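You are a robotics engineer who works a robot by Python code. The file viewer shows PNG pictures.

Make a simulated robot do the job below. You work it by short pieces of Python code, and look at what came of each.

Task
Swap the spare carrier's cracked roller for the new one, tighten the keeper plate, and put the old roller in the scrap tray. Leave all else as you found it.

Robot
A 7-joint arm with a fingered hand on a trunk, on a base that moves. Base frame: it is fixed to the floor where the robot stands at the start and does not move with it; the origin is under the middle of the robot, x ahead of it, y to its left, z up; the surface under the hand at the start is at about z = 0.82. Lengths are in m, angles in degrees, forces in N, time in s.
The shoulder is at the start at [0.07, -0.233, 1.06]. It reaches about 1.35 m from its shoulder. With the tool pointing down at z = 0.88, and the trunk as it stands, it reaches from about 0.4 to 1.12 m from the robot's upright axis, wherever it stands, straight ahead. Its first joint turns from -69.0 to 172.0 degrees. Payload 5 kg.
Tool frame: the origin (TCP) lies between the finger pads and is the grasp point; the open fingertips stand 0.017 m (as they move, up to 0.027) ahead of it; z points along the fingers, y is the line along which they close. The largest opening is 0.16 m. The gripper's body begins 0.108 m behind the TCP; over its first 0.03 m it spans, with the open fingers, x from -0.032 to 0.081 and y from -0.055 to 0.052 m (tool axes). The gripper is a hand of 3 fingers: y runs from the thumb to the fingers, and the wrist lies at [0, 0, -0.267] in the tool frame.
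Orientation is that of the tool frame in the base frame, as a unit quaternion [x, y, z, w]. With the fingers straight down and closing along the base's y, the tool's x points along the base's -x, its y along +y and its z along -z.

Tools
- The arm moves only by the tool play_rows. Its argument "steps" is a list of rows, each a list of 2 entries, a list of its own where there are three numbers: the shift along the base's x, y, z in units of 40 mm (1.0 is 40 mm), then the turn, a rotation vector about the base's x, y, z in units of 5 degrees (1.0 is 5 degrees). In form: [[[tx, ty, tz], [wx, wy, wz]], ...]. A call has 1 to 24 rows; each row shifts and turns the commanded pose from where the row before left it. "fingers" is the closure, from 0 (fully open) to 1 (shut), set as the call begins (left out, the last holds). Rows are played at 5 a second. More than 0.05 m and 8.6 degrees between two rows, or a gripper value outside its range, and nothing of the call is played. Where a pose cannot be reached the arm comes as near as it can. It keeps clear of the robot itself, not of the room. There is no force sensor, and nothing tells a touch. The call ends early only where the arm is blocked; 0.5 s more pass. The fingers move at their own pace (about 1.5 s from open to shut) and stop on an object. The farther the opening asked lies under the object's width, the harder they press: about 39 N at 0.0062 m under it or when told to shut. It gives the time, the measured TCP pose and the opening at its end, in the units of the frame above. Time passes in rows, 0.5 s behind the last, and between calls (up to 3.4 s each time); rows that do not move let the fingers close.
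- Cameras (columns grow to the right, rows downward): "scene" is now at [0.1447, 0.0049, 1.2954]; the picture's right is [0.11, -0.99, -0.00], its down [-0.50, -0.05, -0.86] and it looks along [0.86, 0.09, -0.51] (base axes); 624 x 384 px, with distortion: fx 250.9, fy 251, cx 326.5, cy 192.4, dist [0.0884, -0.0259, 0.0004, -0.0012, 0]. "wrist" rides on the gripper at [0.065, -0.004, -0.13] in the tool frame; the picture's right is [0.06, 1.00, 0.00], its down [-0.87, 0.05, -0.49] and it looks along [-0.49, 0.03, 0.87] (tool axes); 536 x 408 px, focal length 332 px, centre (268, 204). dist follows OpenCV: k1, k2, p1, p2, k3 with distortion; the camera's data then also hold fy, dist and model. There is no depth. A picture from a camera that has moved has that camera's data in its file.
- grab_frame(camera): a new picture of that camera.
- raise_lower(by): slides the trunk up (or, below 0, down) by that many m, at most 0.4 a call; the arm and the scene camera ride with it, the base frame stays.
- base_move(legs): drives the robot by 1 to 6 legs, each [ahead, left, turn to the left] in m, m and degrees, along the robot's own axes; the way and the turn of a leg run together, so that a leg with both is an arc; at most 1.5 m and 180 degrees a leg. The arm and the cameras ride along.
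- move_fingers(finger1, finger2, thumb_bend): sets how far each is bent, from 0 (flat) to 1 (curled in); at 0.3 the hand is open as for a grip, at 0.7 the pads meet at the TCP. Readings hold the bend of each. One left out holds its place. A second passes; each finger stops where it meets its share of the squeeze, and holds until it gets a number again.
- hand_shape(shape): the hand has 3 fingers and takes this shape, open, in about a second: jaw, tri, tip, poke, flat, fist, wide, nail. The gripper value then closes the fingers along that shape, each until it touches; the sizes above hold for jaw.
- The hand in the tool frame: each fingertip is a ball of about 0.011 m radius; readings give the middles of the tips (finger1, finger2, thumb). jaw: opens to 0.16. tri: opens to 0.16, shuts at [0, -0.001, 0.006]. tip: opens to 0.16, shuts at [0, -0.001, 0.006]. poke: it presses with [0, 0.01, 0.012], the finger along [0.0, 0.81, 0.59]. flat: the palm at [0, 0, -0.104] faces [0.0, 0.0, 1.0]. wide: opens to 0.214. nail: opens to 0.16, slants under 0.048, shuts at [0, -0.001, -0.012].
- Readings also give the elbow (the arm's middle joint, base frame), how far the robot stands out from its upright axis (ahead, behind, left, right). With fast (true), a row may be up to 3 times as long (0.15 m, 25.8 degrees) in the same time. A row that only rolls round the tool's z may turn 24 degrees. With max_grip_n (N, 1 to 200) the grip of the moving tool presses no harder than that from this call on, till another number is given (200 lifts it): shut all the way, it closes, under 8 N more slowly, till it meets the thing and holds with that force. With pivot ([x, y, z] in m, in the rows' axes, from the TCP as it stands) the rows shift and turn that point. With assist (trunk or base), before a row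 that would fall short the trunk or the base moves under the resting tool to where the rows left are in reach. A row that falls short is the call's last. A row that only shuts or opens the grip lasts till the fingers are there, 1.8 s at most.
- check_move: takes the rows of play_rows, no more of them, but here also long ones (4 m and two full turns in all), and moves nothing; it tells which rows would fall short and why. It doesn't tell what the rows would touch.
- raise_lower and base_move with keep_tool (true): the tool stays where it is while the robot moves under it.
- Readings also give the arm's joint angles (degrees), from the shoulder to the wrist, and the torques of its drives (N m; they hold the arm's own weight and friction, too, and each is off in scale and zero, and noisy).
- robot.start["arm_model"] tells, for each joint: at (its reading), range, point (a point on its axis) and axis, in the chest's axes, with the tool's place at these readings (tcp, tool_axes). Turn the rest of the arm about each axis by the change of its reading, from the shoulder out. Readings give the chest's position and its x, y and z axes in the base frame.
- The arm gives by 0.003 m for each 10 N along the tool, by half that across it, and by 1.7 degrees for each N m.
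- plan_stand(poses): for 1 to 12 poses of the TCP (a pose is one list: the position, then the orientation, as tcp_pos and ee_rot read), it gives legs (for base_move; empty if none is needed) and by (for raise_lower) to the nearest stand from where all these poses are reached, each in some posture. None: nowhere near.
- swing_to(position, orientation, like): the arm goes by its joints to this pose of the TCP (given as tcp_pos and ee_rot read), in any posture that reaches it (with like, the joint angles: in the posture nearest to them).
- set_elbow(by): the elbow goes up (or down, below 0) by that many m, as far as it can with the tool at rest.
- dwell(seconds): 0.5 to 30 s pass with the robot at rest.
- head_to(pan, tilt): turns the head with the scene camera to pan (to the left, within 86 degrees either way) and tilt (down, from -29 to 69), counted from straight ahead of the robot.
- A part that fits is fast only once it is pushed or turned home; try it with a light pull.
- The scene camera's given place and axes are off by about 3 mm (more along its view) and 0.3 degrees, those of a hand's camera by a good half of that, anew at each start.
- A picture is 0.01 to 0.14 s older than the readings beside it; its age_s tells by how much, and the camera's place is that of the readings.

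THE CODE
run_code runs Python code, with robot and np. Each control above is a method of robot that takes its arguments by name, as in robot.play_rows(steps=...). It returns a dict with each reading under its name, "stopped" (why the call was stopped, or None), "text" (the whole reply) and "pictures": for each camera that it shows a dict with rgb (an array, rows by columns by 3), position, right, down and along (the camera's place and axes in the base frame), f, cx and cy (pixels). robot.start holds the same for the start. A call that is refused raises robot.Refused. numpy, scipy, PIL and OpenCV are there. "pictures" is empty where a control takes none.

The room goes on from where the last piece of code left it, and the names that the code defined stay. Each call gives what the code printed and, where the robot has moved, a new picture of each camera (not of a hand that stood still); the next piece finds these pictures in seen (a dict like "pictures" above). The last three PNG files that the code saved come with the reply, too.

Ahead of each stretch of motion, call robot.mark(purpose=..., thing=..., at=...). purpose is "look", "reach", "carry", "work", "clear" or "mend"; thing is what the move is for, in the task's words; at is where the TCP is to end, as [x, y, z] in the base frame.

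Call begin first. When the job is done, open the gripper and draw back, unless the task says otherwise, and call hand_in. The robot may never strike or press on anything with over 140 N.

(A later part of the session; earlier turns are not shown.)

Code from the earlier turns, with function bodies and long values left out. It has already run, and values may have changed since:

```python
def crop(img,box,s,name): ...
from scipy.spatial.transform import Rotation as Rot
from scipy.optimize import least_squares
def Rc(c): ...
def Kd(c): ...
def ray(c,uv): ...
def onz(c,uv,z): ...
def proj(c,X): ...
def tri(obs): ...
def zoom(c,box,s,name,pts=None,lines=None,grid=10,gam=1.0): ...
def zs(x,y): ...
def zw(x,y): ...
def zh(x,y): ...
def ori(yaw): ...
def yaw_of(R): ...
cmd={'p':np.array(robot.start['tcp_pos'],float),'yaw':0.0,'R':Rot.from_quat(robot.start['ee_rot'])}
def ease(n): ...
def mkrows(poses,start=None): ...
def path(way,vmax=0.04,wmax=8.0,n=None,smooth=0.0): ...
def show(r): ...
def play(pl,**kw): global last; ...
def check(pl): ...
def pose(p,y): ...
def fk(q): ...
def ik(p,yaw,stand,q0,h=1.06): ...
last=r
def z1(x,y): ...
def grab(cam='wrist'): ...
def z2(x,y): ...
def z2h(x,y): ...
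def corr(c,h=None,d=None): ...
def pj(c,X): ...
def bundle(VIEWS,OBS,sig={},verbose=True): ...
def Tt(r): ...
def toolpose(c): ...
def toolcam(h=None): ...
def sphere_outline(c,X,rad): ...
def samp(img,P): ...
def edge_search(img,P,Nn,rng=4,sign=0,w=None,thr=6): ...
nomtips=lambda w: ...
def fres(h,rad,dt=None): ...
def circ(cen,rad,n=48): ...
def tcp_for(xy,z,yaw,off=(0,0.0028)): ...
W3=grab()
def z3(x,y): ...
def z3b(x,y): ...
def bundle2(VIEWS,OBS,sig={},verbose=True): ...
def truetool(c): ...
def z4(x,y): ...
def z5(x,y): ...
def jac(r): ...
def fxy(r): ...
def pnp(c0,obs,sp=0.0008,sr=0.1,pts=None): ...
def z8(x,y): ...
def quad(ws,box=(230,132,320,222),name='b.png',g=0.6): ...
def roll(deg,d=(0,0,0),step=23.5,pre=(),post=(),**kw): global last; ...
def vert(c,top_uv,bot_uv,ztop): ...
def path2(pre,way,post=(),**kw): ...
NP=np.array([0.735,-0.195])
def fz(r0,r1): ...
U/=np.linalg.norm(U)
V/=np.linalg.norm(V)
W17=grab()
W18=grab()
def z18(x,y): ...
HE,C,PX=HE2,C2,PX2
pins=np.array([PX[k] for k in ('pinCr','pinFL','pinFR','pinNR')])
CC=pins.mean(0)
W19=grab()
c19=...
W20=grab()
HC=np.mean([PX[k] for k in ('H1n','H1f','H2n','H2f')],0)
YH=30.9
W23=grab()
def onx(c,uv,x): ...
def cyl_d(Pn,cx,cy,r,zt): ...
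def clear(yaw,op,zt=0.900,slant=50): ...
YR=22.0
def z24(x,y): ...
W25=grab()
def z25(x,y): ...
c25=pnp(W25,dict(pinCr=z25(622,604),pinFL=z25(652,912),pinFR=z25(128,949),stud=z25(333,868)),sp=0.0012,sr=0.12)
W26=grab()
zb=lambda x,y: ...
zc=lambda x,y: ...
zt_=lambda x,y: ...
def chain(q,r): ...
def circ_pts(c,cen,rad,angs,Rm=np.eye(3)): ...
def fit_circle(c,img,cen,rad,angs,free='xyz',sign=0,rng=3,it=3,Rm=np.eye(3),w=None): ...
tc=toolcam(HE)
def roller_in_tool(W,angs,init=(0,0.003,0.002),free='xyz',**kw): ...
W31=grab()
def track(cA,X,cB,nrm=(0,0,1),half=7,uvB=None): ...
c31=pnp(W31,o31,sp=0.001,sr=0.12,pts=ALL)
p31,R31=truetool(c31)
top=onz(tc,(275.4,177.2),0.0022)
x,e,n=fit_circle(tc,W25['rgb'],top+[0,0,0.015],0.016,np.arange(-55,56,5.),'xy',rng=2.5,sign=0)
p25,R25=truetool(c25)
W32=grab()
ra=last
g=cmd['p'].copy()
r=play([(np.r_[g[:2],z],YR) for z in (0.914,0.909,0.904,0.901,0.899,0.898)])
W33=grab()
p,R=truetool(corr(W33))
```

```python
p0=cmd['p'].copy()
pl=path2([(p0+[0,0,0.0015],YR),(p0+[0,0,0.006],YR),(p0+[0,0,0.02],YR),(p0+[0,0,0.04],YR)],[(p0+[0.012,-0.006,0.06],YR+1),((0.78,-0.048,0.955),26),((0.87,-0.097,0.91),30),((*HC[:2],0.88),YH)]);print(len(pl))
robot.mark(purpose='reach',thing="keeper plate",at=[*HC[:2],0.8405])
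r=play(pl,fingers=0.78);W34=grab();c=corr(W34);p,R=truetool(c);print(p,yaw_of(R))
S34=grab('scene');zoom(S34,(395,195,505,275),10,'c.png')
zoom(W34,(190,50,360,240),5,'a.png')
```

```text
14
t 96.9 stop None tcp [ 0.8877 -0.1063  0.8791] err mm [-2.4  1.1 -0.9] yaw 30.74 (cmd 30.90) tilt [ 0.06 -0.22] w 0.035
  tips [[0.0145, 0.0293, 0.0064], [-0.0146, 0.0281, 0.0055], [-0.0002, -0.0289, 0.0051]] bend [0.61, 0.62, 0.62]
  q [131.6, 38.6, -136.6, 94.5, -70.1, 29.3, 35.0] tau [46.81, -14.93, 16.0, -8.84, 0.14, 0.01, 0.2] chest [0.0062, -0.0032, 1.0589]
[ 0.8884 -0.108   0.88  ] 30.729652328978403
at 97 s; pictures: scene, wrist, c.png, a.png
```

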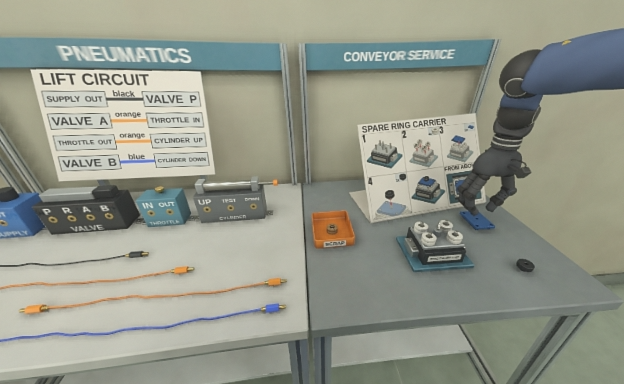

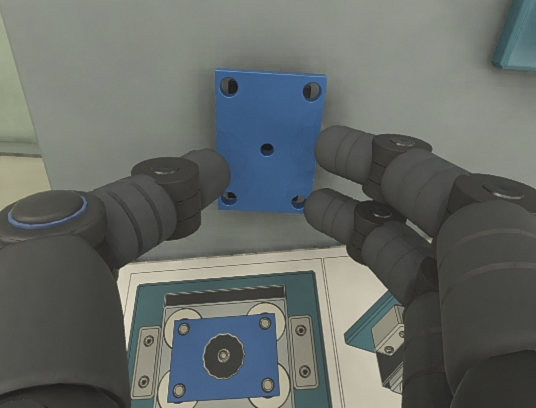

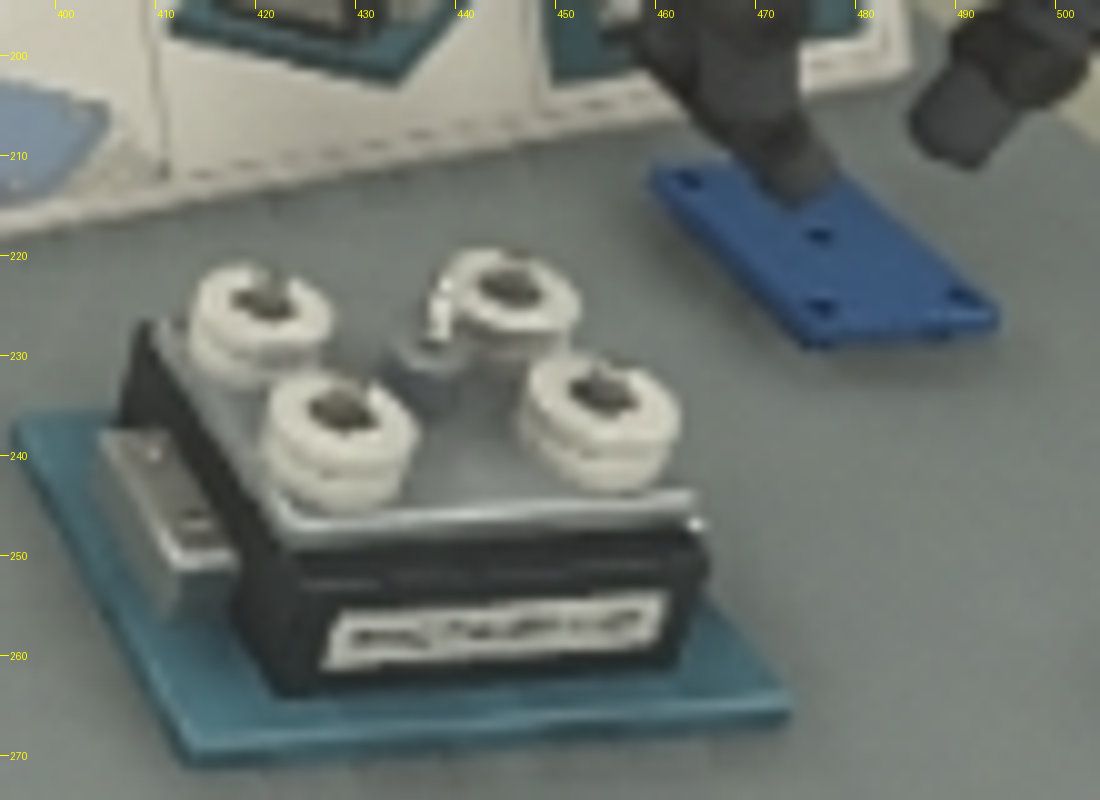

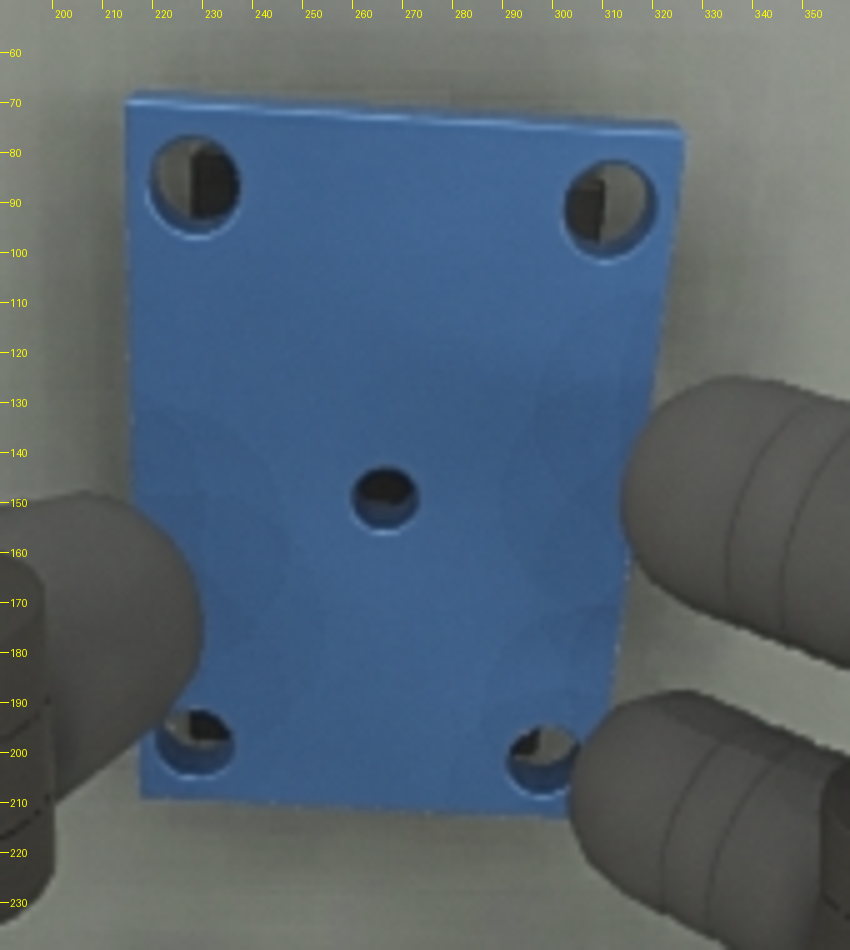

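```python
HL,HW,TH=0.0395,0.0276,0.006
def plate_model():
    Pm=[];Dn=[]
    for x in np.linspace(-0.037,0.037,26):
        Pm+=[[x,HW,0],[x,-HW,0]];Dn+=[[0,1,0],[0,-1,0]]
    for y in np.linspace(-0.025,0.025,18):
        Pm+=[[-HL,y,0],[HL,y*0.95,TH]];Dn+=[[-1,0,0],[1,0,0]]
    for cx,cy,rr in [(sx*0.03185,sy*0.0208,0.0048) for sx in(1,-1) for sy in (1,-1)]+[(0,0,0.0037)]:
        for a in np.radians(np.arange(-45,46,15.)):
            Pm.append([cx+rr*np.cos(a),cy+rr*np.sin(a),0]);Dn.append([-np.cos(a),-np.sin(a),0])
    return np.array(Pm),np.array(Dn,float)
PM,DN=plate_model()
def fit_plate(W,x0,holes=True,name=None,tiltsig=3.0):
    x=np.array(x0,float);img=W['rgb'].astype(float)
    def P_(x,Pm): return pj(tc,x[:3]+Rot.from_rotvec(x[3:]).apply(Pm))
    Tn=np.cross(DN,[0,0,1.])
    sel=np.ones(len(PM),bool) if holes else np.arange(len(PM))<88
    for rng in (7,3,2,2):
        A=P_(x,PM);T=P_(x,PM+1e-4*Tn)-A;Nn=np.c_[T[:,1],-T[:,0]];Nn/=np.linalg.norm(Nn,axis=1)[:,None];Nn*=np.sign(((P_(x,PM+1e-4*DN)-A)*Nn).sum(1))[:,None]
        E,ok=edge_search(img,A,Nn,rng=rng,w=[1,0,-1],thr=8);ok&=sel
        s=least_squares(lambda y:np.r_[((P_(y,PM)-E)*Nn).sum(1)[ok],y[3:5]/np.radians(tiltsig)*0.3],x,x_scale=[1e-3]*3+[1e-2]*3,loss='cauchy',f_scale=0.3);x=s.x
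    print('plate in tool mm',np.round(x[:3]*1e3,2),'rot deg',np.round(np.degrees(x[3:]),2),'med',np.round(np.median(np.abs(s.fun)),2),ok.sum())
    if name: zoom(W,(190,50,360,270),5,name,pts=P_(x,PM)[ok])
    return x
x19=fit_plate(W19,[0,0,0.005,0,0,0],holes=False);x20=fit_plate(W20,[0,0,0.005,0,0,0],name='a.png');fit_plate(W20,[0,0,0.005,0,0,0],holes=False);x23=fit_plate(W23,[0,0,0.005,0,0,0]);x34=fit_plate(W34,[-0.002,0,0.044,0,0,0],name='b.png')
p,R=truetool(corr(W34));print(p+R.apply(x34[:3]));p,R=truetool(corr(W23));print(p+R.apply(x23[:3]));p,R=truetool(c19);print(p+R.apply(x19[:3]),CC)
```

```text
plate in tool mm [-0.66 -0.37  4.14] rot deg [-0.42  1.01 -0.25] med 0.18 86
plate in tool mm [-0.01  0.55  3.64] rot deg [ 0.24  0.08 -0.37] med 0.16 102
plate in tool mm [0.46 0.55 3.44] rot deg [ 0.21 -0.5  -0.34] med 0.15 75
plate in tool mm [0.13 0.46 3.02] rot deg [ 0.09  0.18 -0.39] med 0.17 109
plate in tool mm [-0.79 -0.82 42.83] rot deg [ 0.18  0.51 -0.21] med 0.14 104
[ 0.8896 -0.1085  0.8372]
[ 0.8903 -0.1081  0.8377]
[ 0.6999 -0.0001  0.9063] [ 0.6999 -0.0006  0.9076]
at 97 s; pictures: a.png, b.png
```

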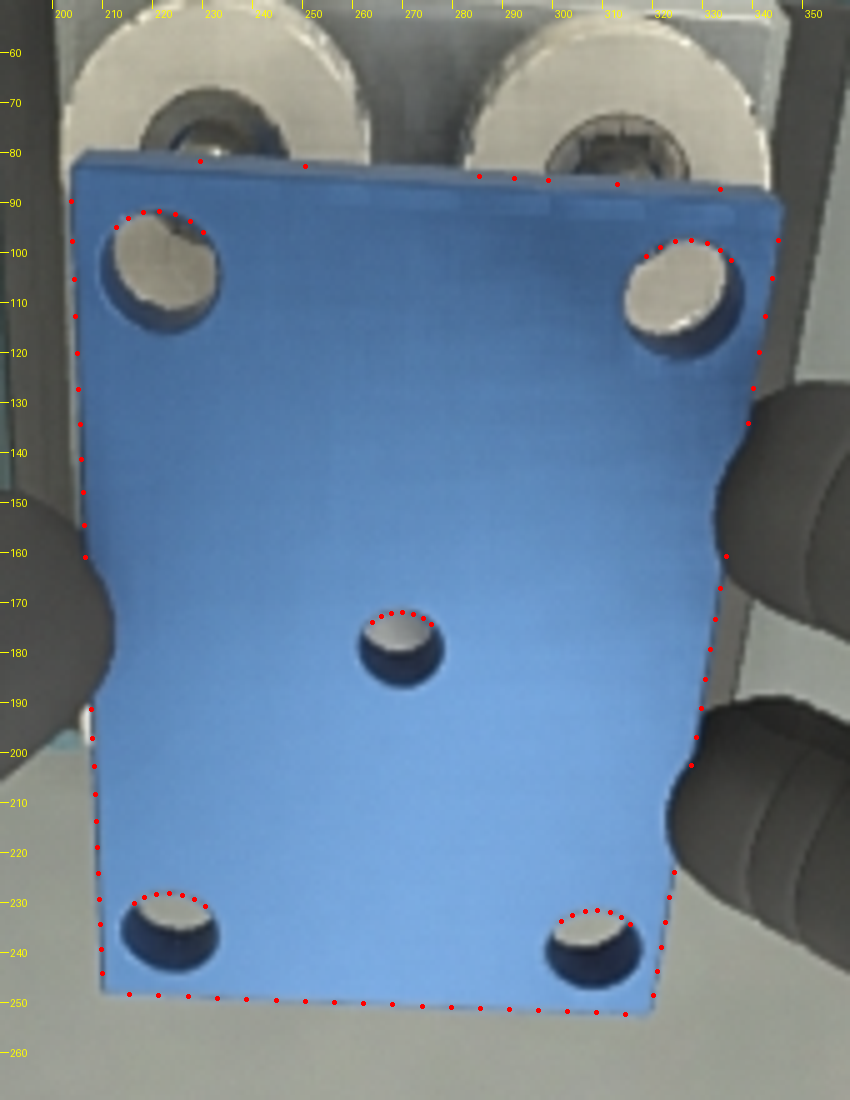

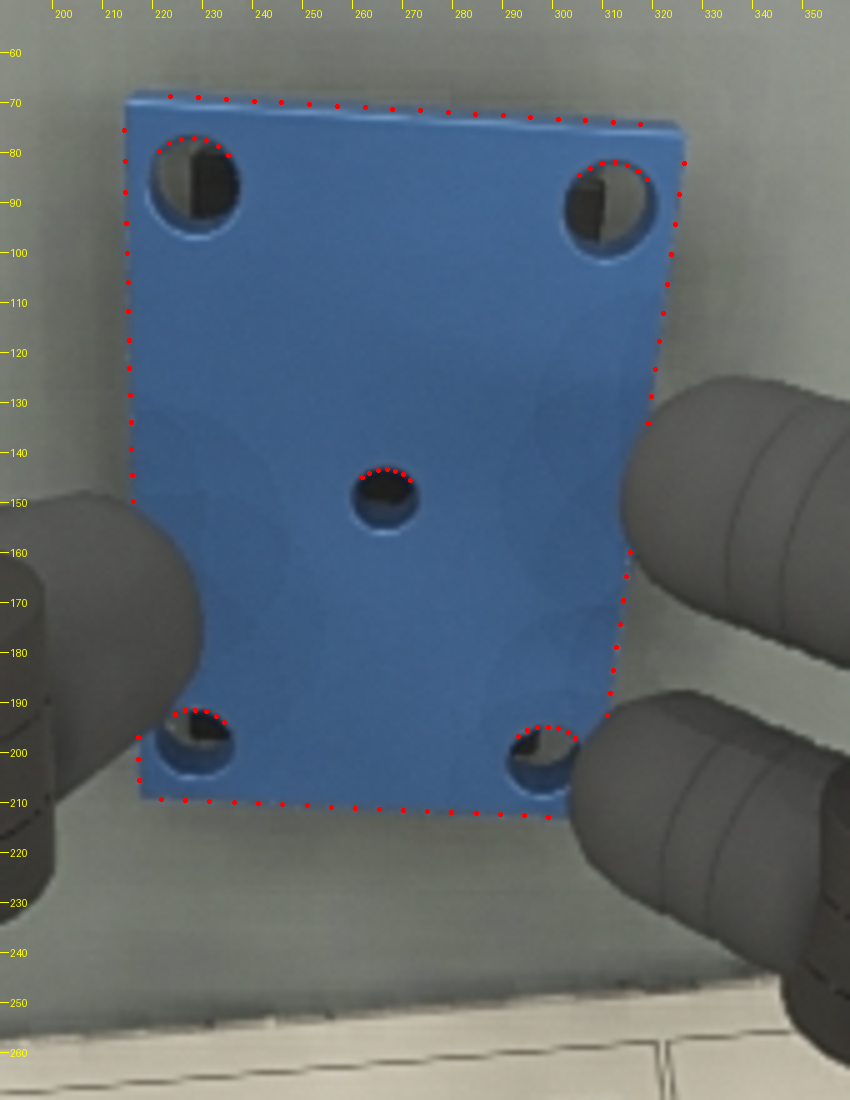

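```python
g=np.array([HC[0]-0.0002,HC[1]-0.0004,0.8405])
r=play(path([(g,YH)],vmax=0.012),fingers=0.56);print(fxy(r));W35=grab();x35=fit_plate(W35,[0,0,0.004,0,0,0],name='a.png')
```

```text
t 98.3 stop None tcp [ 0.888  -0.1065  0.8413] err mm [-1.9  1.3  0.8] yaw 30.74 (cmd 30.90) tilt [ 0.2 -0.3] w 0.0698
  tips [[0.0148, 0.046, 0.0063], [-0.0151, 0.0442, 0.0064], [-0.0001, -0.0473, 0.0052]] bend [0.52, 0.53, 0.53]
  q [127.3, 40.4, -133.4, 95.0, -70.7, 25.3, 35.4] tau [47.75, -13.64, 16.46, -8.08, 0.0, 0.05, 0.15] chest [0.0063, -0.0034, 1.0585]
[-0.  -0.2]
plate in tool mm [-0.32 -0.73  3.75] rot deg [-0.09  0.26 -0.23] med 0.15 123
at 98 s; pictures: scene, wrist, a.png
```

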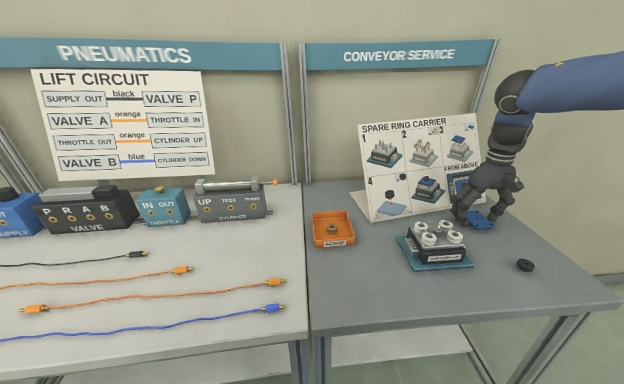

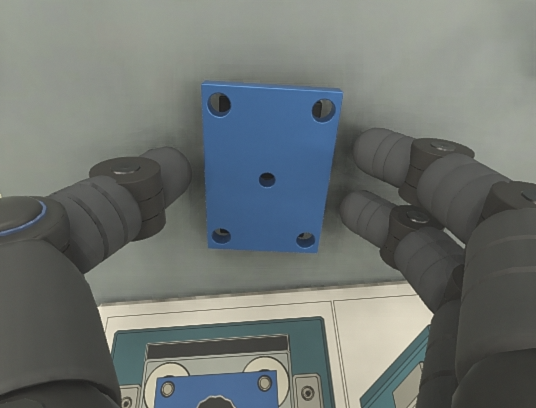

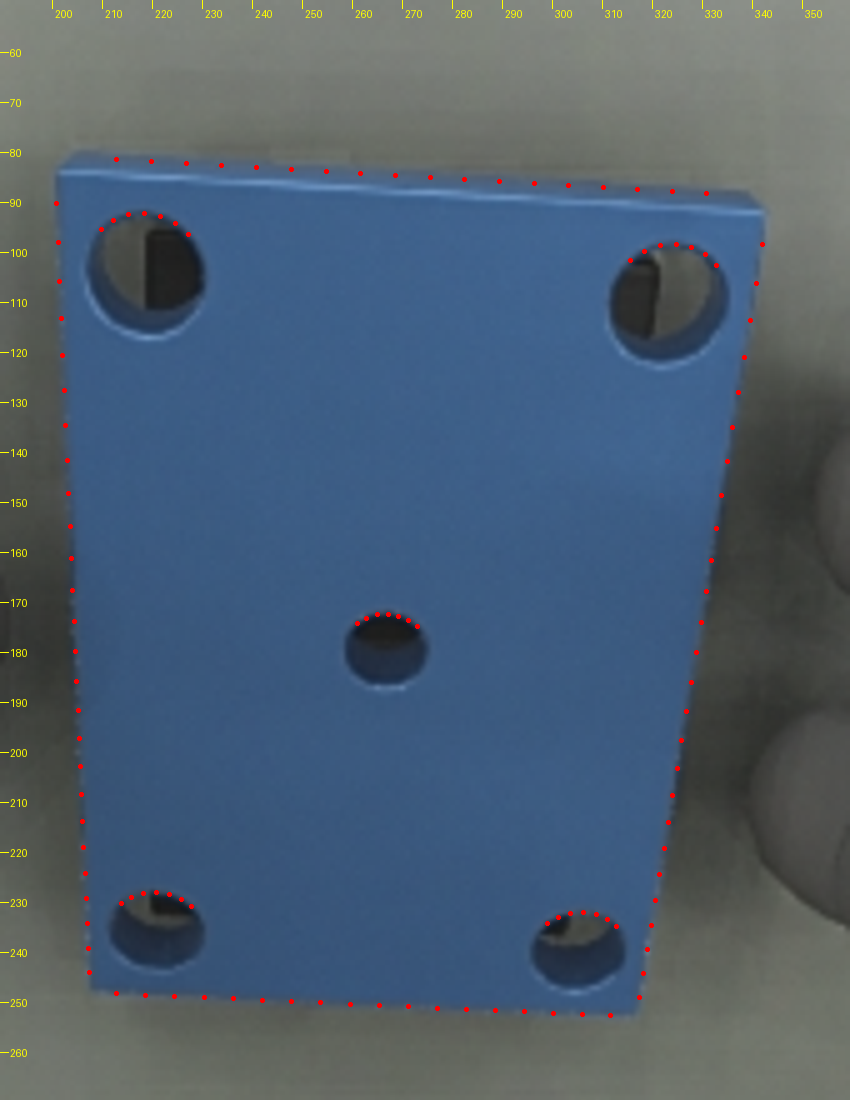

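```python
ra=last;r=play([(cmd['p'],YH)],fingers=1.0,max_grip_n=15);print(fxy(r),fz(ra,r));W36=grab();x36=fit_plate(W36,[0,0,0.004,0,0,0])
```

```text
t 99.6 stop None tcp [ 0.8881 -0.1066  0.8414] err mm [-1.8  1.2  0.9] yaw 30.74 (cmd 30.90) tilt [ 0.17 -0.19] w 0.0525
  tips [[0.0155, 0.0371, 0.0062], [-0.015, 0.0368, 0.0061], [0.0002, -0.037, 0.0043]] bend [0.57, 0.57, 0.57]
  q [127.3, 40.5, -133.4, 95.0, -70.7, 25.3, 35.4] tau [47.58, -14.3, 16.41, -8.22, 0.09, 0.12, 0.16] chest [0.0064, -0.0034, 1.0584]
[-0.1  0.1] [-0.   0.4 -0.3]
plate in tool mm [-0.07  0.64  3.62] rot deg [0.24 0.04 0.07] med 0.18 114
at 100 s; pictures: scene, wrist
```

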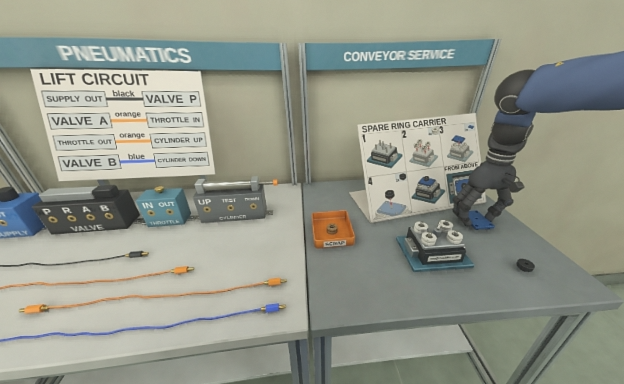

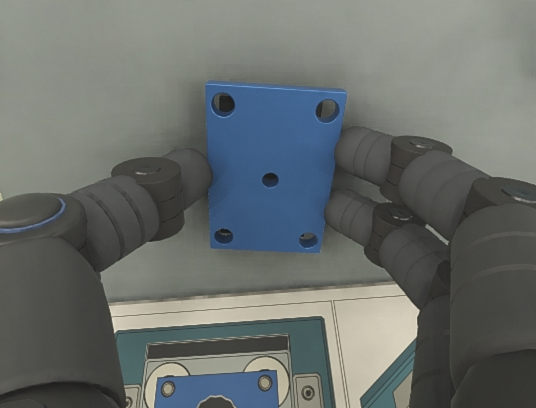

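```python
p0=cmd['p'].copy();YP2=120.9
gP=tcp_for(CC[:2],0.940,YP2,(0,0.0005))
pl=path2([(p0+[0,0,0.003],YH),(p0+[0,0,0.011],YH)],[(p0+[-0.004,0.002,0.045],35),((0.845,-0.082,0.94),60),((0.74,-0.022,0.962),106),((*gP[:2],0.952),YP2)],[((*gP[:2],0.944),YP2),(gP,YP2)],wmax=8.3);print(len(pl))
robot.mark(purpose='carry',thing="keeper plate",at=[*gP[:2],0.910])
r=play(pl);print(fxy(r));W37=grab();c=corr(W37);p,R=truetool(c);print(p,yaw_of(R));x37=fit_plate(W37,x36)
zoom(W37,(170,0,380,270),4,'a.png',pts=pj(c,np.array([PX[k] for k in PX if k[0] in 'ps'])),gam=0.75)
```

```text
18
t 103.6 stop None tcp [0.7008 0.0007 0.9401] err mm [0.5 1.  0.1] yaw 120.57 (cmd 120.90) tilt [0.21 0.14] w 0.0514
  tips [[0.0155, 0.0371, 0.0062], [-0.0149, 0.0362, 0.0073], [0.0002, -0.037, 0.0043]] bend [0.57, 0.57, 0.57]
  q [141.1, 35.4, -130.0, 117.1, -66.3, 32.2, -28.8] tau [40.18, -12.0, 14.71, -9.4, 0.1, -0.01, 0.22] chest [0.0045, -0.0022, 1.0585]
[0.3 0.1]
[0.7017 0.0015 0.9409] 120.58770372569137
plate in tool mm [-0.56  0.73  4.24] rot deg [0.57 0.67 0.21] med 0.13 102
at 104 s; pictures: scene, wrist, a.png
```

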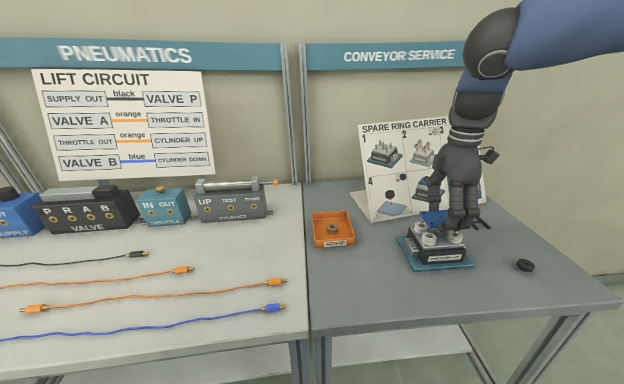

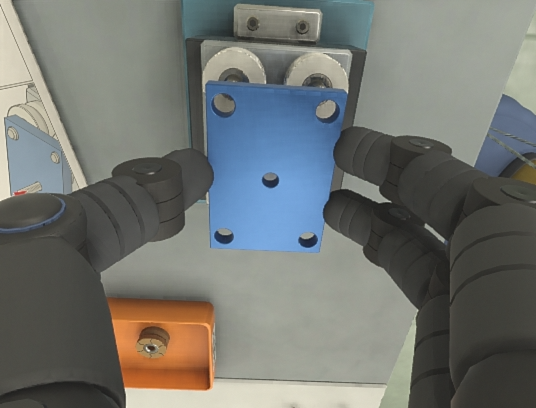

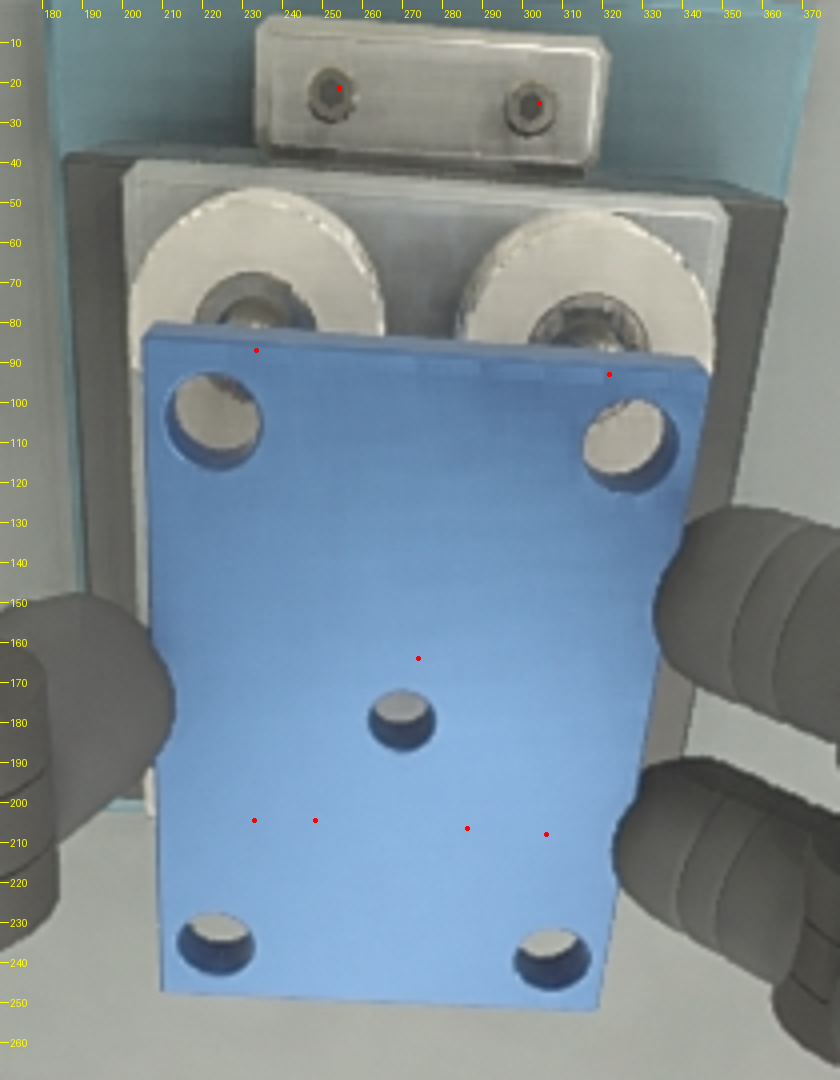

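```python
c17=C['W17'];c18=C['W18']
def landmarks(cA,cB,cT,items,half=6):
    pts={};obs={}
    for nm,uv,z in items:
        X_=onz(cA,uv,z)
        u2,q=track(cA,X_,cB,half=half);o,v=ray(cA,uv);o2,v2=ray(cB,u2);Xa=X_;Xb=onz(cB,u2,z)
        u3,q3=track(cA,Xa,cT,half=half);u4,q4=track(cB,Xb,cT,half=half)
        print(nm,Xa,np.round((Xb-Xa)*1e3,2),round(q,2),u3,round(q3,2),u4,round(q4,2));pts[nm]=(Xa+Xb)/2;obs[nm]=(u3+u4)/2
    return pts,obs
pts,obs=landmarks(c17,c18,corr(W37),[('s2',z8(411,61),0.8603),('s1',z8(642,77),0.8603),('dL',z8(180,150),0.882),('dR',z8(868,195),0.882),('bL',z8(104,140),0.872),('bR',z8(940,192),0.872)])
c37=pnp(W37,obs,sp=0.0012,sr=0.12,pts=pts)
def plate_err(c,x):
    p,R=truetool(c);Rp=R*Rot.from_rotvec(x[3:]);cen=p+R.apply(x[:3])
    print('plate centre',cen,'off mm',np.round((cen-CC)*1e3,2),'yaw',round(yaw_of(Rp),2),'tilt',np.round(np.degrees(Rp.apply([0,0,1])[:2]),2));return cen
plate_err(c37,x37);plate_err(c37,x36);print('pins yaw',np.degrees(np.arctan2(U[1],U[0])),np.degrees(np.arctan2(V[1],V[0]))+90)
plate_err(c19,x19);plate_err(c18,fit_plate(W18,x19,holes=False));plate_err(c17,fit_plate(W17,[0.0005,0.0008,0.05,0,0,0],holes=False));fit_plate(W37,x36,holes=False)
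for nm,cc,W in (('17',c17,W17),('37',c37,W37)):
    for i in (2,3): print(nm,i,np.round((fit_circle(cc,W['rgb'],np.r_[pins[i,:2],0.897],0.016,np.arange(-59-85,-59+86,6.)[np.r_[0:6,23:29]] if 0 else np.arange(-59-70,-59+71,6.),'xy',rng=2)[0][:2]-pins[i,:2])*1e3,2))
```

```text
s2 [ 0.7418 -0.0441  0.8603] [-0.12 -0.11  0.  ] 0.96 [252.4184  22.4983] 0.98 [252.5005  22.429 ] 0.95
s1 [ 0.7178 -0.0581  0.8603] [ 0.12 -0.2   0.  ] 0.92 [301.7856  26.1194] 0.94 [301.9484  26.0458] 0.97
dL [ 0.7578 -0.0234  0.882 ] [ 0.   -0.24  0.  ] 0.99 [202.4018  41.4923] 0.99 [202.3643  41.4888] 0.99
dR [ 0.6916 -0.0623  0.882 ] [ 0.29 -0.18  0.  ] 0.99 [350.7531  51.773 ] 1.0 [350.7952  51.6992] 1.0
bL [ 0.7667 -0.018   0.872 ] [-0.07 -0.05  0.  ] 0.9 [185.8469  39.551 ] 0.97 [185.2741  39.6317] 0.93
bR [ 0.6826 -0.0677  0.872 ] [0.13 0.01 0.  ] 0.97 [365.6175  51.2958] 0.99 [365.6897  51.4748] 0.99
pnp d [-0.72 -0.97 -0.35] [-0.04  0.04 -0.02] res 0.36 tool [0.7009 0.0005 0.9406] yaw 120.57 [0.08 0.04] stud in tool [ 0.43  1.53 18.81]
plate centre [0.7    0.0006 0.9363] off mm [ 0.07  1.2  28.74] yaw 120.37 tilt [ 0.91 -0.26]
plate centre [0.7003 0.0002 0.9369] off mm [ 0.4   0.82 29.37] yaw 120.51 tilt [0.3  0.13]
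pins yaw 120.64106628619837 120.71740928159154
plate centre [ 0.6999 -0.0001  0.9063] off mm [ 0.02  0.53 -1.25] yaw 120.89 tilt [ 0.22 -0.84]
plate in tool mm [-0.44 -0.38  5.28] rot deg [-0.32  0.86 -0.74] med 0.17 88
plate centre [ 0.6996 -0.0002  0.9061] off mm [-0.29  0.39 -1.44] yaw 121.28 tilt [ 0.24 -0.77]
plate in tool mm [ 0.39  0.78 50.71] rot deg [-0.64  0.41 -0.94] med 0.13 88
plate centre [ 0.6998 -0.0004  0.906 ] off mm [-0.16  0.17 -1.54] yaw 121.26 tilt [-0.17 -0.59]
plate in tool mm [-0.07  0.74  4.11] rot deg [ 0.67 -0.02  0.23] med 0.15 78
17 2 [-0.44 -0.64]
17 3 [-0.17 -0.05]
37 2 [-0.34 -0.25]
37 3 [0.05 0.01]
at 104 s; pictures: none, as the robot has not moved
```

```python
ra=last;g=cmd['p']+[-0.0003,-0.0008,0];YP2=121.2
r=play([(g+[0,0,dz],YP2) for dz in (-0.002,-0.005,-0.008,-0.011,-0.014,-0.017)]);print(fxy(r),fz(ra,r));W38=grab();c=corr(W38);p,R=truetool(c);print(p,yaw_of(R));x38=fit_plate(W38,x37)
pts,obs=landmarks(c17,c18,corr(W38),[('s2',z8(411,61),0.8603),('s1',z8(642,77),0.8603),('dL',z8(180,150),0.882),('dR',z8(868,195),0.882),('bL',z8(104,140),0.872),('bR',z8(940,192),0.872)])
c38=pnp(W38,obs,sp=0.0012,sr=0.12,pts=pts);plate_err(c38,x38)
zoom(W38,(170,0,380,270),4,'a.png',pts=pj(c38,np.array([PX[k] for k in PX if k[0] in 'ps'])),gam=0.75)
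```

```text
t 105.1 stop None tcp [0.7013 0.0013 0.9221] err mm [ 1.3  2.4 -0.9] yaw 121.08 (cmd 121.20) tilt [0.06 0.1 ] w 0.0514
  tips [[0.0155, 0.0371, 0.0062], [-0.0149, 0.0362, 0.0073], [0.0002, -0.037, 0.0043]] bend [0.57, 0.57, 0.57]
  q [137.5, 36.9, -126.8, 117.4, -68.7, 29.7, -29.2] tau [40.1, -12.98, 16.28, -8.46, 1.07, 0.32, 0.19] chest [0.0056, -0.0036, 1.0591]
[-1.  3.] [-1.6  3.   0. ]
[0.701  0.0006 0.9238] 121.02137860405381
plate in tool mm [-0.47  0.75  4.39] rot deg [0.69 0.77 0.36] med 0.11 98
s2 [ 0.7418 -0.0441  0.8603] [-0.12 -0.11  0.  ] 0.96 [251.4771  22.7763] 0.99 [251.6538  22.7076] 0.95
s1 [ 0.7178 -0.0581  0.8603] [ 0.12 -0.2   0.  ] 0.92 [305.2786  27.1906] 0.95 [305.5308  27.1597] 0.94
dL [ 0.7578 -0.0234  0.882 ] [ 0.   -0.24  0.  ] 0.99 [196.8776  43.0358] 0.99 [196.8773  43.1248] 0.99
dR [ 0.6916 -0.0623  0.882 ] [ 0.29 -0.18  0.  ] 0.99 [358.7152  55.8323] 1.0 [358.7473  55.6494] 1.0
bL [ 0.7667 -0.018   0.872 ] [-0.07 -0.05  0.  ] 0.9 [179.8346  40.3978] 0.97 [179.4859  40.4093] 0.92
bR [ 0.6826 -0.0677  0.872 ] [0.13 0.01 0.  ] 0.97 [374.3454  54.917 ] 0.98 [374.3357  55.0638] 0.99
pnp d [-0.1  -0.1   0.78] [-0.01 -0.    0.02] res 0.19 tool [0.7009 0.0005 0.9246] yaw 121.04 [-0.08  0.12] stud in tool [0.39 1.5  2.82]
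plate centre [0.7    0.0005 0.9202] off mm [ 0.1   1.07 12.61] yaw 120.69 tilt [ 0.91 -0.18]
at 105 s; pictures: scene, wrist, a.png
```

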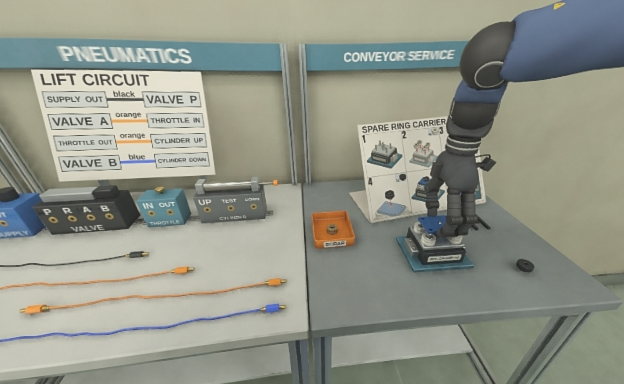

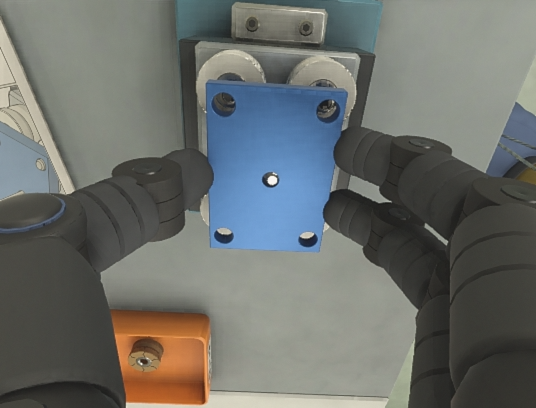

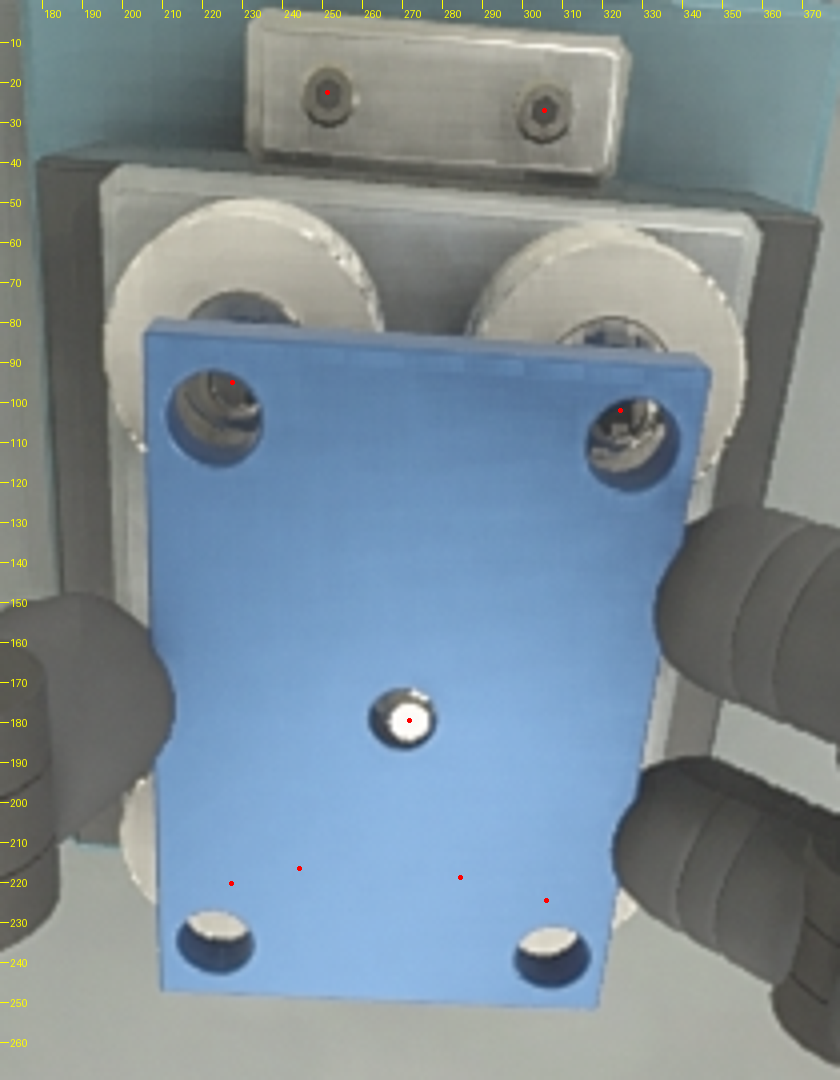

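```python
ra=last;g=cmd['p']+[0.0002,-0.0013,0]
r=play([(g+[0,0,dz],YP2) for dz in (-0.001,-0.004,-0.0065,-0.009,-0.012,-0.0145,-0.0158)]);print(fxy(r),fz(ra,r));W39=grab();c=corr(W39);p,R=truetool(c);print(p,yaw_of(R));x39=fit_plate(W39,x38,holes=False)
pts,obs=landmarks(c17,c18,corr(W39),[('s2',z8(411,61),0.8603),('s1',z8(642,77),0.8603),('dL',z8(180,150),0.882),('dR',z8(868,195),0.882),('bL',z8(104,140),0.872),('bR',z8(940,192),0.872)])
c39=pnp(W39,obs,sp=0.0012,sr=0.12,pts=pts);plate_err(c39,x39)
quad((W19,W39),box=(180,40,370,270),g=0.8)
```

```text
t 106.7 stop None tcp [ 0.6997 -0.0018  0.9087] err mm [-0.5  0.6  1.5] yaw 120.92 (cmd 121.20) tilt [0.06 0.1 ] w 0.0514
  tips [[0.0155, 0.0371, 0.0062], [-0.0149, 0.0362, 0.0073], [0.0002, -0.037, 0.0043]] bend [0.57, 0.57, 0.57]
  q [136.5, 37.4, -126.9, 118.0, -68.3, 28.3, -28.9] tau [37.57, -11.33, 13.89, -8.11, -0.13, 0.06, 0.05] chest [0.0053, -0.0032, 1.0592]
[ 0.1 -0.6] [ 1.2 -3.5 -3.1]
[ 0.6999 -0.0022  0.91  ] 121.08907614335479
plate in tool mm [-1.27  0.6   4.04] rot deg [0.42 1.3  0.44] med 0.18 77
s2 [ 0.7418 -0.0441  0.8603] [-0.12 -0.11  0.  ] 0.96 [247.1452  27.4114] 0.96 [247.4322  27.3834] 0.97
s1 [ 0.7178 -0.0581  0.8603] [ 0.12 -0.2   0.  ] 0.92 [304.7579  31.8541] 0.95 [304.9634  31.4751] 0.9
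dL [ 0.7578 -0.0234  0.882 ] [ 0.   -0.24  0.  ] 0.99 [187.8893  49.4159] 0.99 [187.873   49.5165] 1.0
dR [ 0.6916 -0.0623  0.882 ] [ 0.29 -0.18  0.  ] 0.99 [362.5317  62.8551] 1.0 [362.5117  62.6781] 1.0
bL [ 0.7667 -0.018   0.872 ] [-0.07 -0.05  0.  ] 0.9 [169.8059  46.4765] 0.93 [169.4298  46.4479] 0.98
bR [ 0.6826 -0.0677  0.872 ] [0.13 0.01 0.  ] 0.97 [379.1245  61.785 ] 0.98 [379.0996  61.823 ] 1.0
pnp d [0.41 0.53 0.47] [-0.04 -0.01 -0.1 ] res 0.22 tool [ 0.7005 -0.0017  0.9104] yaw 120.99 [0.04 0.14] stud in tool [ -1.21  -0.   -11.35]
plate centre [ 0.6993 -0.0009  0.9063] off mm [-0.63 -0.27 -1.22] yaw 120.55 tilt [ 1.07 -0.77]
at 107 s; pictures: scene, wrist, b.png
```

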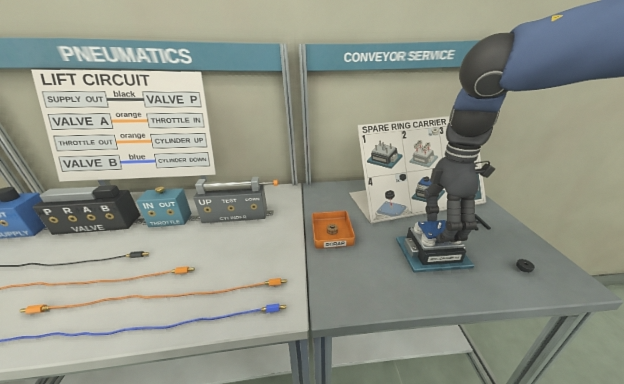

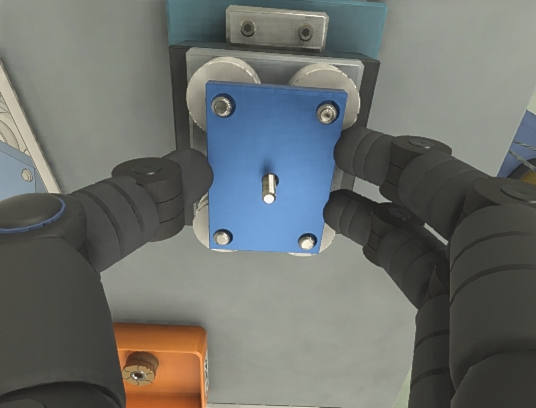

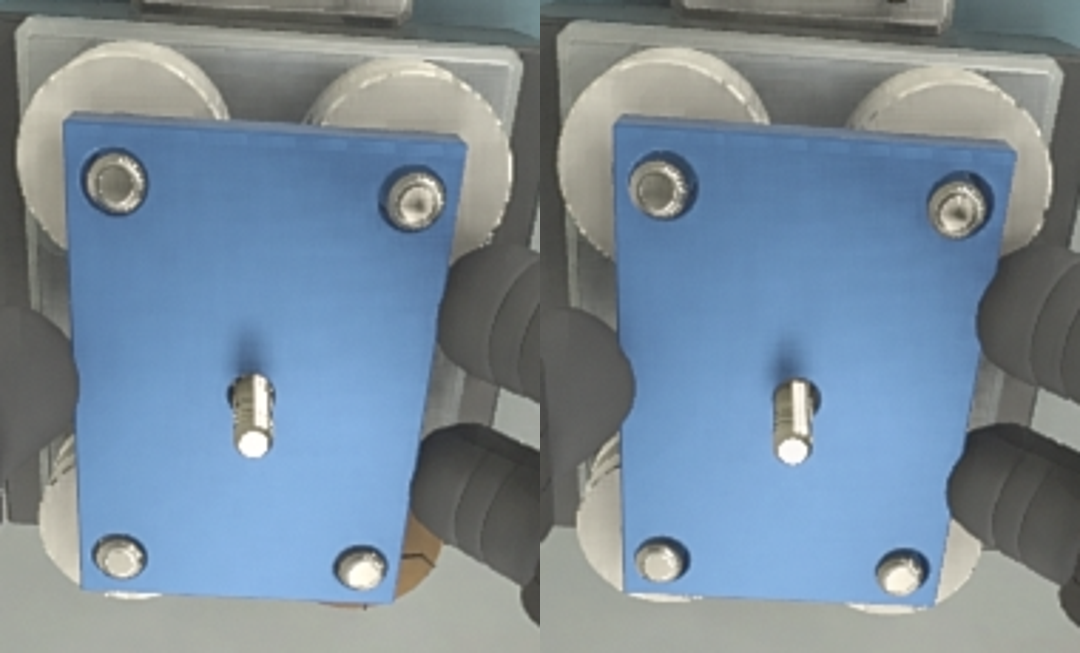

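```python
p0=cmd['p'].copy()
pl=path2([(p0+[0,0,0.001],YP2),(p0+[0,0,0.005],YP2),(p0+[0,0,0.018],YP2),(p0+[0,0,0.036],YP2+2)],[(p0+[0.003,-0.018,0.052],YP2+10),((0.722,-0.12,0.945),162),((0.733,-0.185,0.905),185),((*NP,0.88),190)],wmax=8.3);print(len(pl))
robot.mark(purpose='reach',thing="keeper plate's thumb nut",at=[*NP,0.842])
r=play(pl,fingers=0.58);W40=grab();c=corr(W40);p,R=truetool(c);print(p,yaw_of(R))
zoom(W40,(225,100,325,200),10,'a.png',gam=0.7)
S40=grab('scene');zoom(S40,(395,195,505,275),10,'c.png')
```

```text
14
t 109.9 stop None tcp [ 0.7348 -0.1947  0.8803] err mm [-0.2  0.3  0.3] yaw -169.90 (cmd 190.00) tilt [-0.02  0.23] w 0.0671
  tips [[0.0151, 0.0438, 0.0061], [-0.0148, 0.0439, 0.0073], [0.0001, -0.0452, 0.0057]] bend [0.54, 0.53, 0.53]
  q [144.2, 53.3, -140.0, 118.4, -73.5, 24.0, -117.1] tau [34.35, -24.55, 15.95, -7.56, -0.07, 0.01, 0.22] chest [0.0056, -0.0046, 1.0585]
[ 0.7347 -0.1946  0.8809] -169.9460639016346
at 110 s; pictures: scene, wrist, a.png, c.png
```

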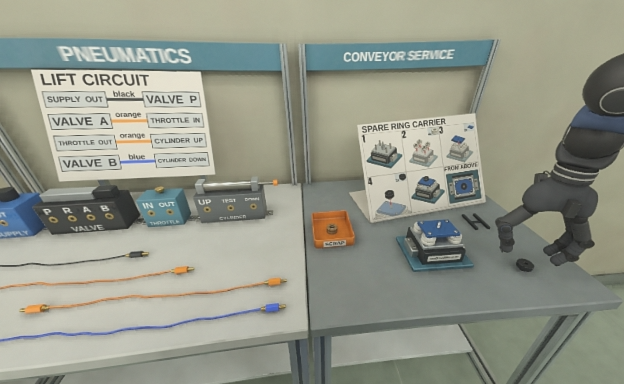

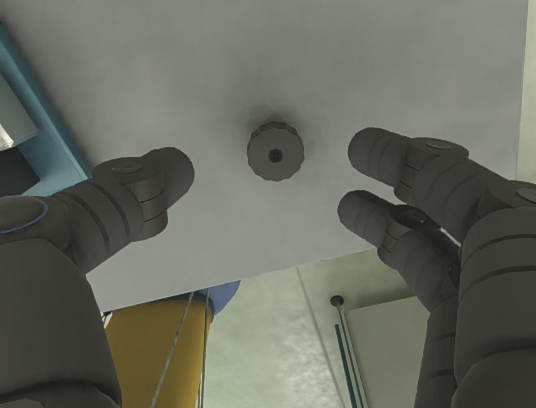

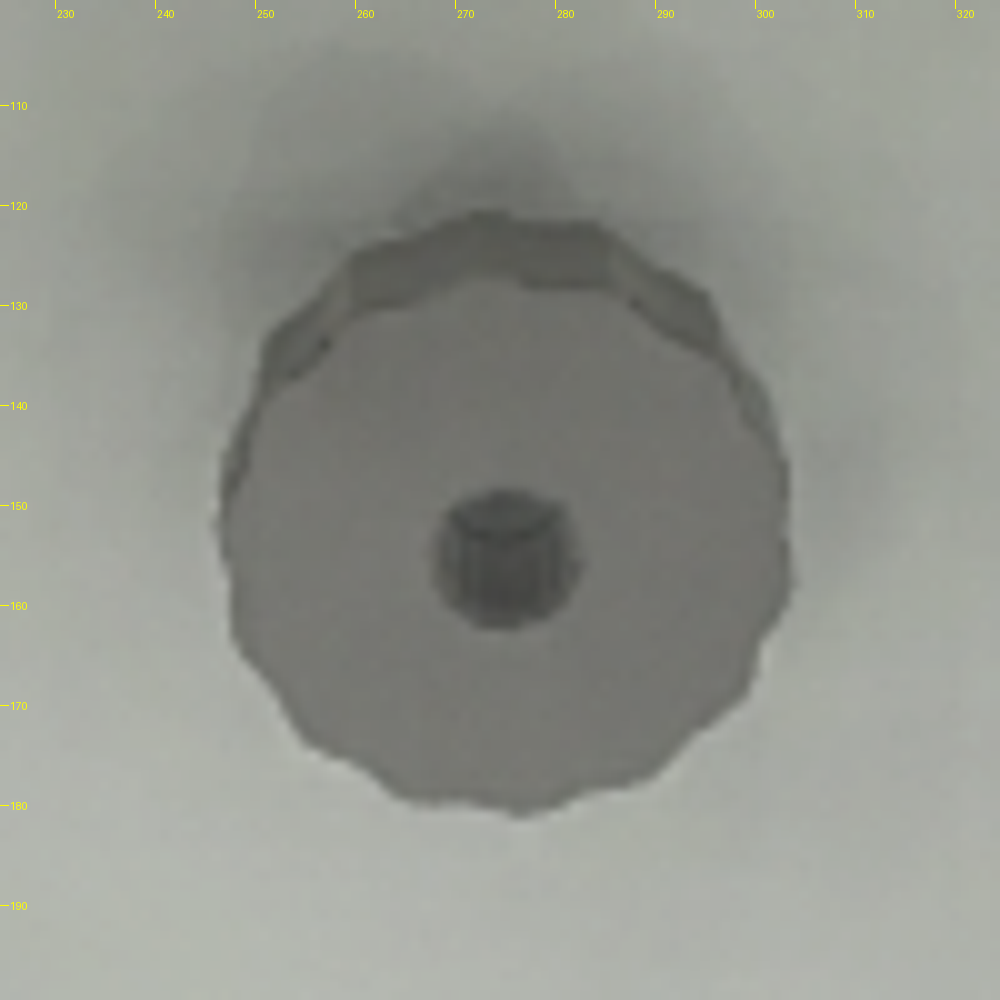

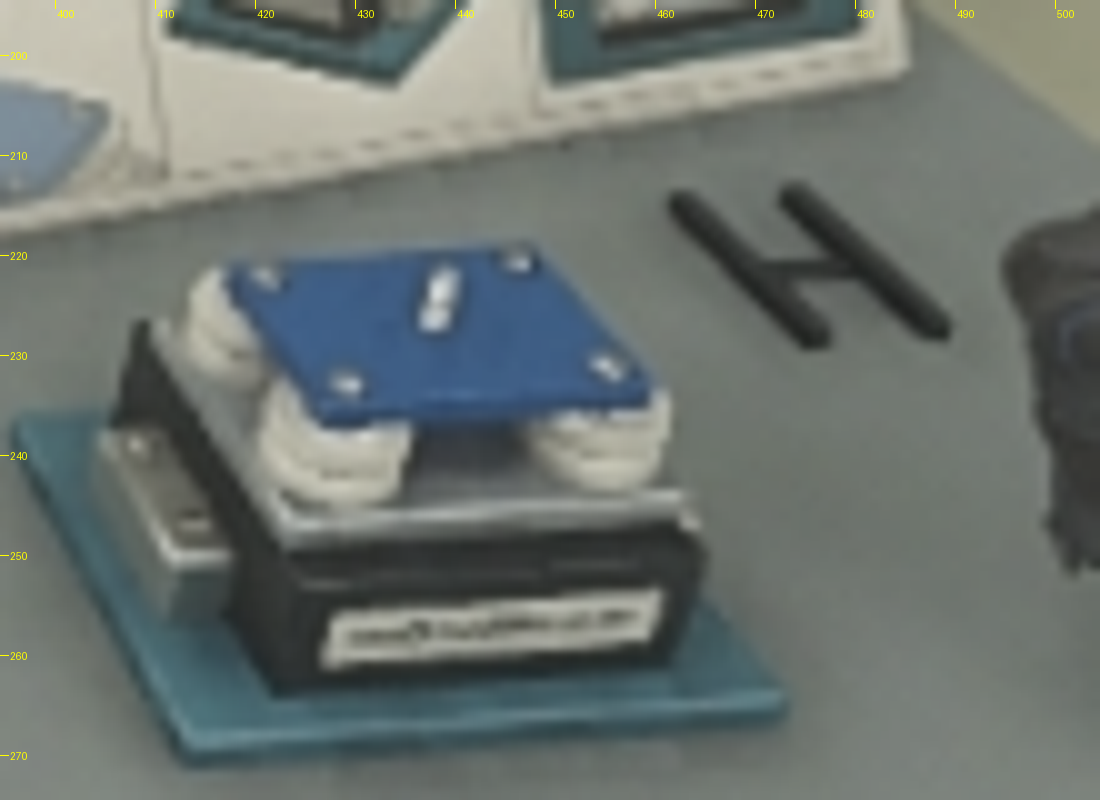

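```python
nt=onz(tc,(275.1,155.5),0.8806-0.841);print(nt*1e3, 'in hand before',onz(tc,(276.8,186.2),0.0005)*1e3)
d=ori(190).apply([nt[0]+0.0003,nt[1]-0.0031,0]);g=np.r_[cmd['p'][:2]+d[:2],0.8422];print(g)
r=play(path([(g,190)],vmax=0.012),fingers=0.76);W41=grab();print(truetool(corr(W41))[0]);quad((W3,W41))
```

```text
[-2.5286  3.9346 39.6   ] in hand before [-1.5466  3.7979  0.5   ]
[ 0.733  -0.1962  0.8422]
t 111.4 stop None tcp [ 0.7338 -0.1946  0.8419] err mm [ 0.8  1.6 -0.3] yaw -170.13 (cmd 190.00) tilt [-0.02  0.23] w 0.0367
  tips [[0.0151, 0.0286, 0.006], [-0.0157, 0.0296, 0.0074], [0.0001, -0.0299, 0.0055]] bend [0.61, 0.61, 0.61]
  q [139.0, 55.5, -136.9, 119.2, -74.1, 20.1, -116.4] tau [34.27, -23.83, 16.42, -6.8, 0.15, 0.0, 0.17] chest [0.0057, -0.0047, 1.0585]
[ 0.7315 -0.1953  0.8433]
at 111 s; pictures: scene, wrist, b.png
```

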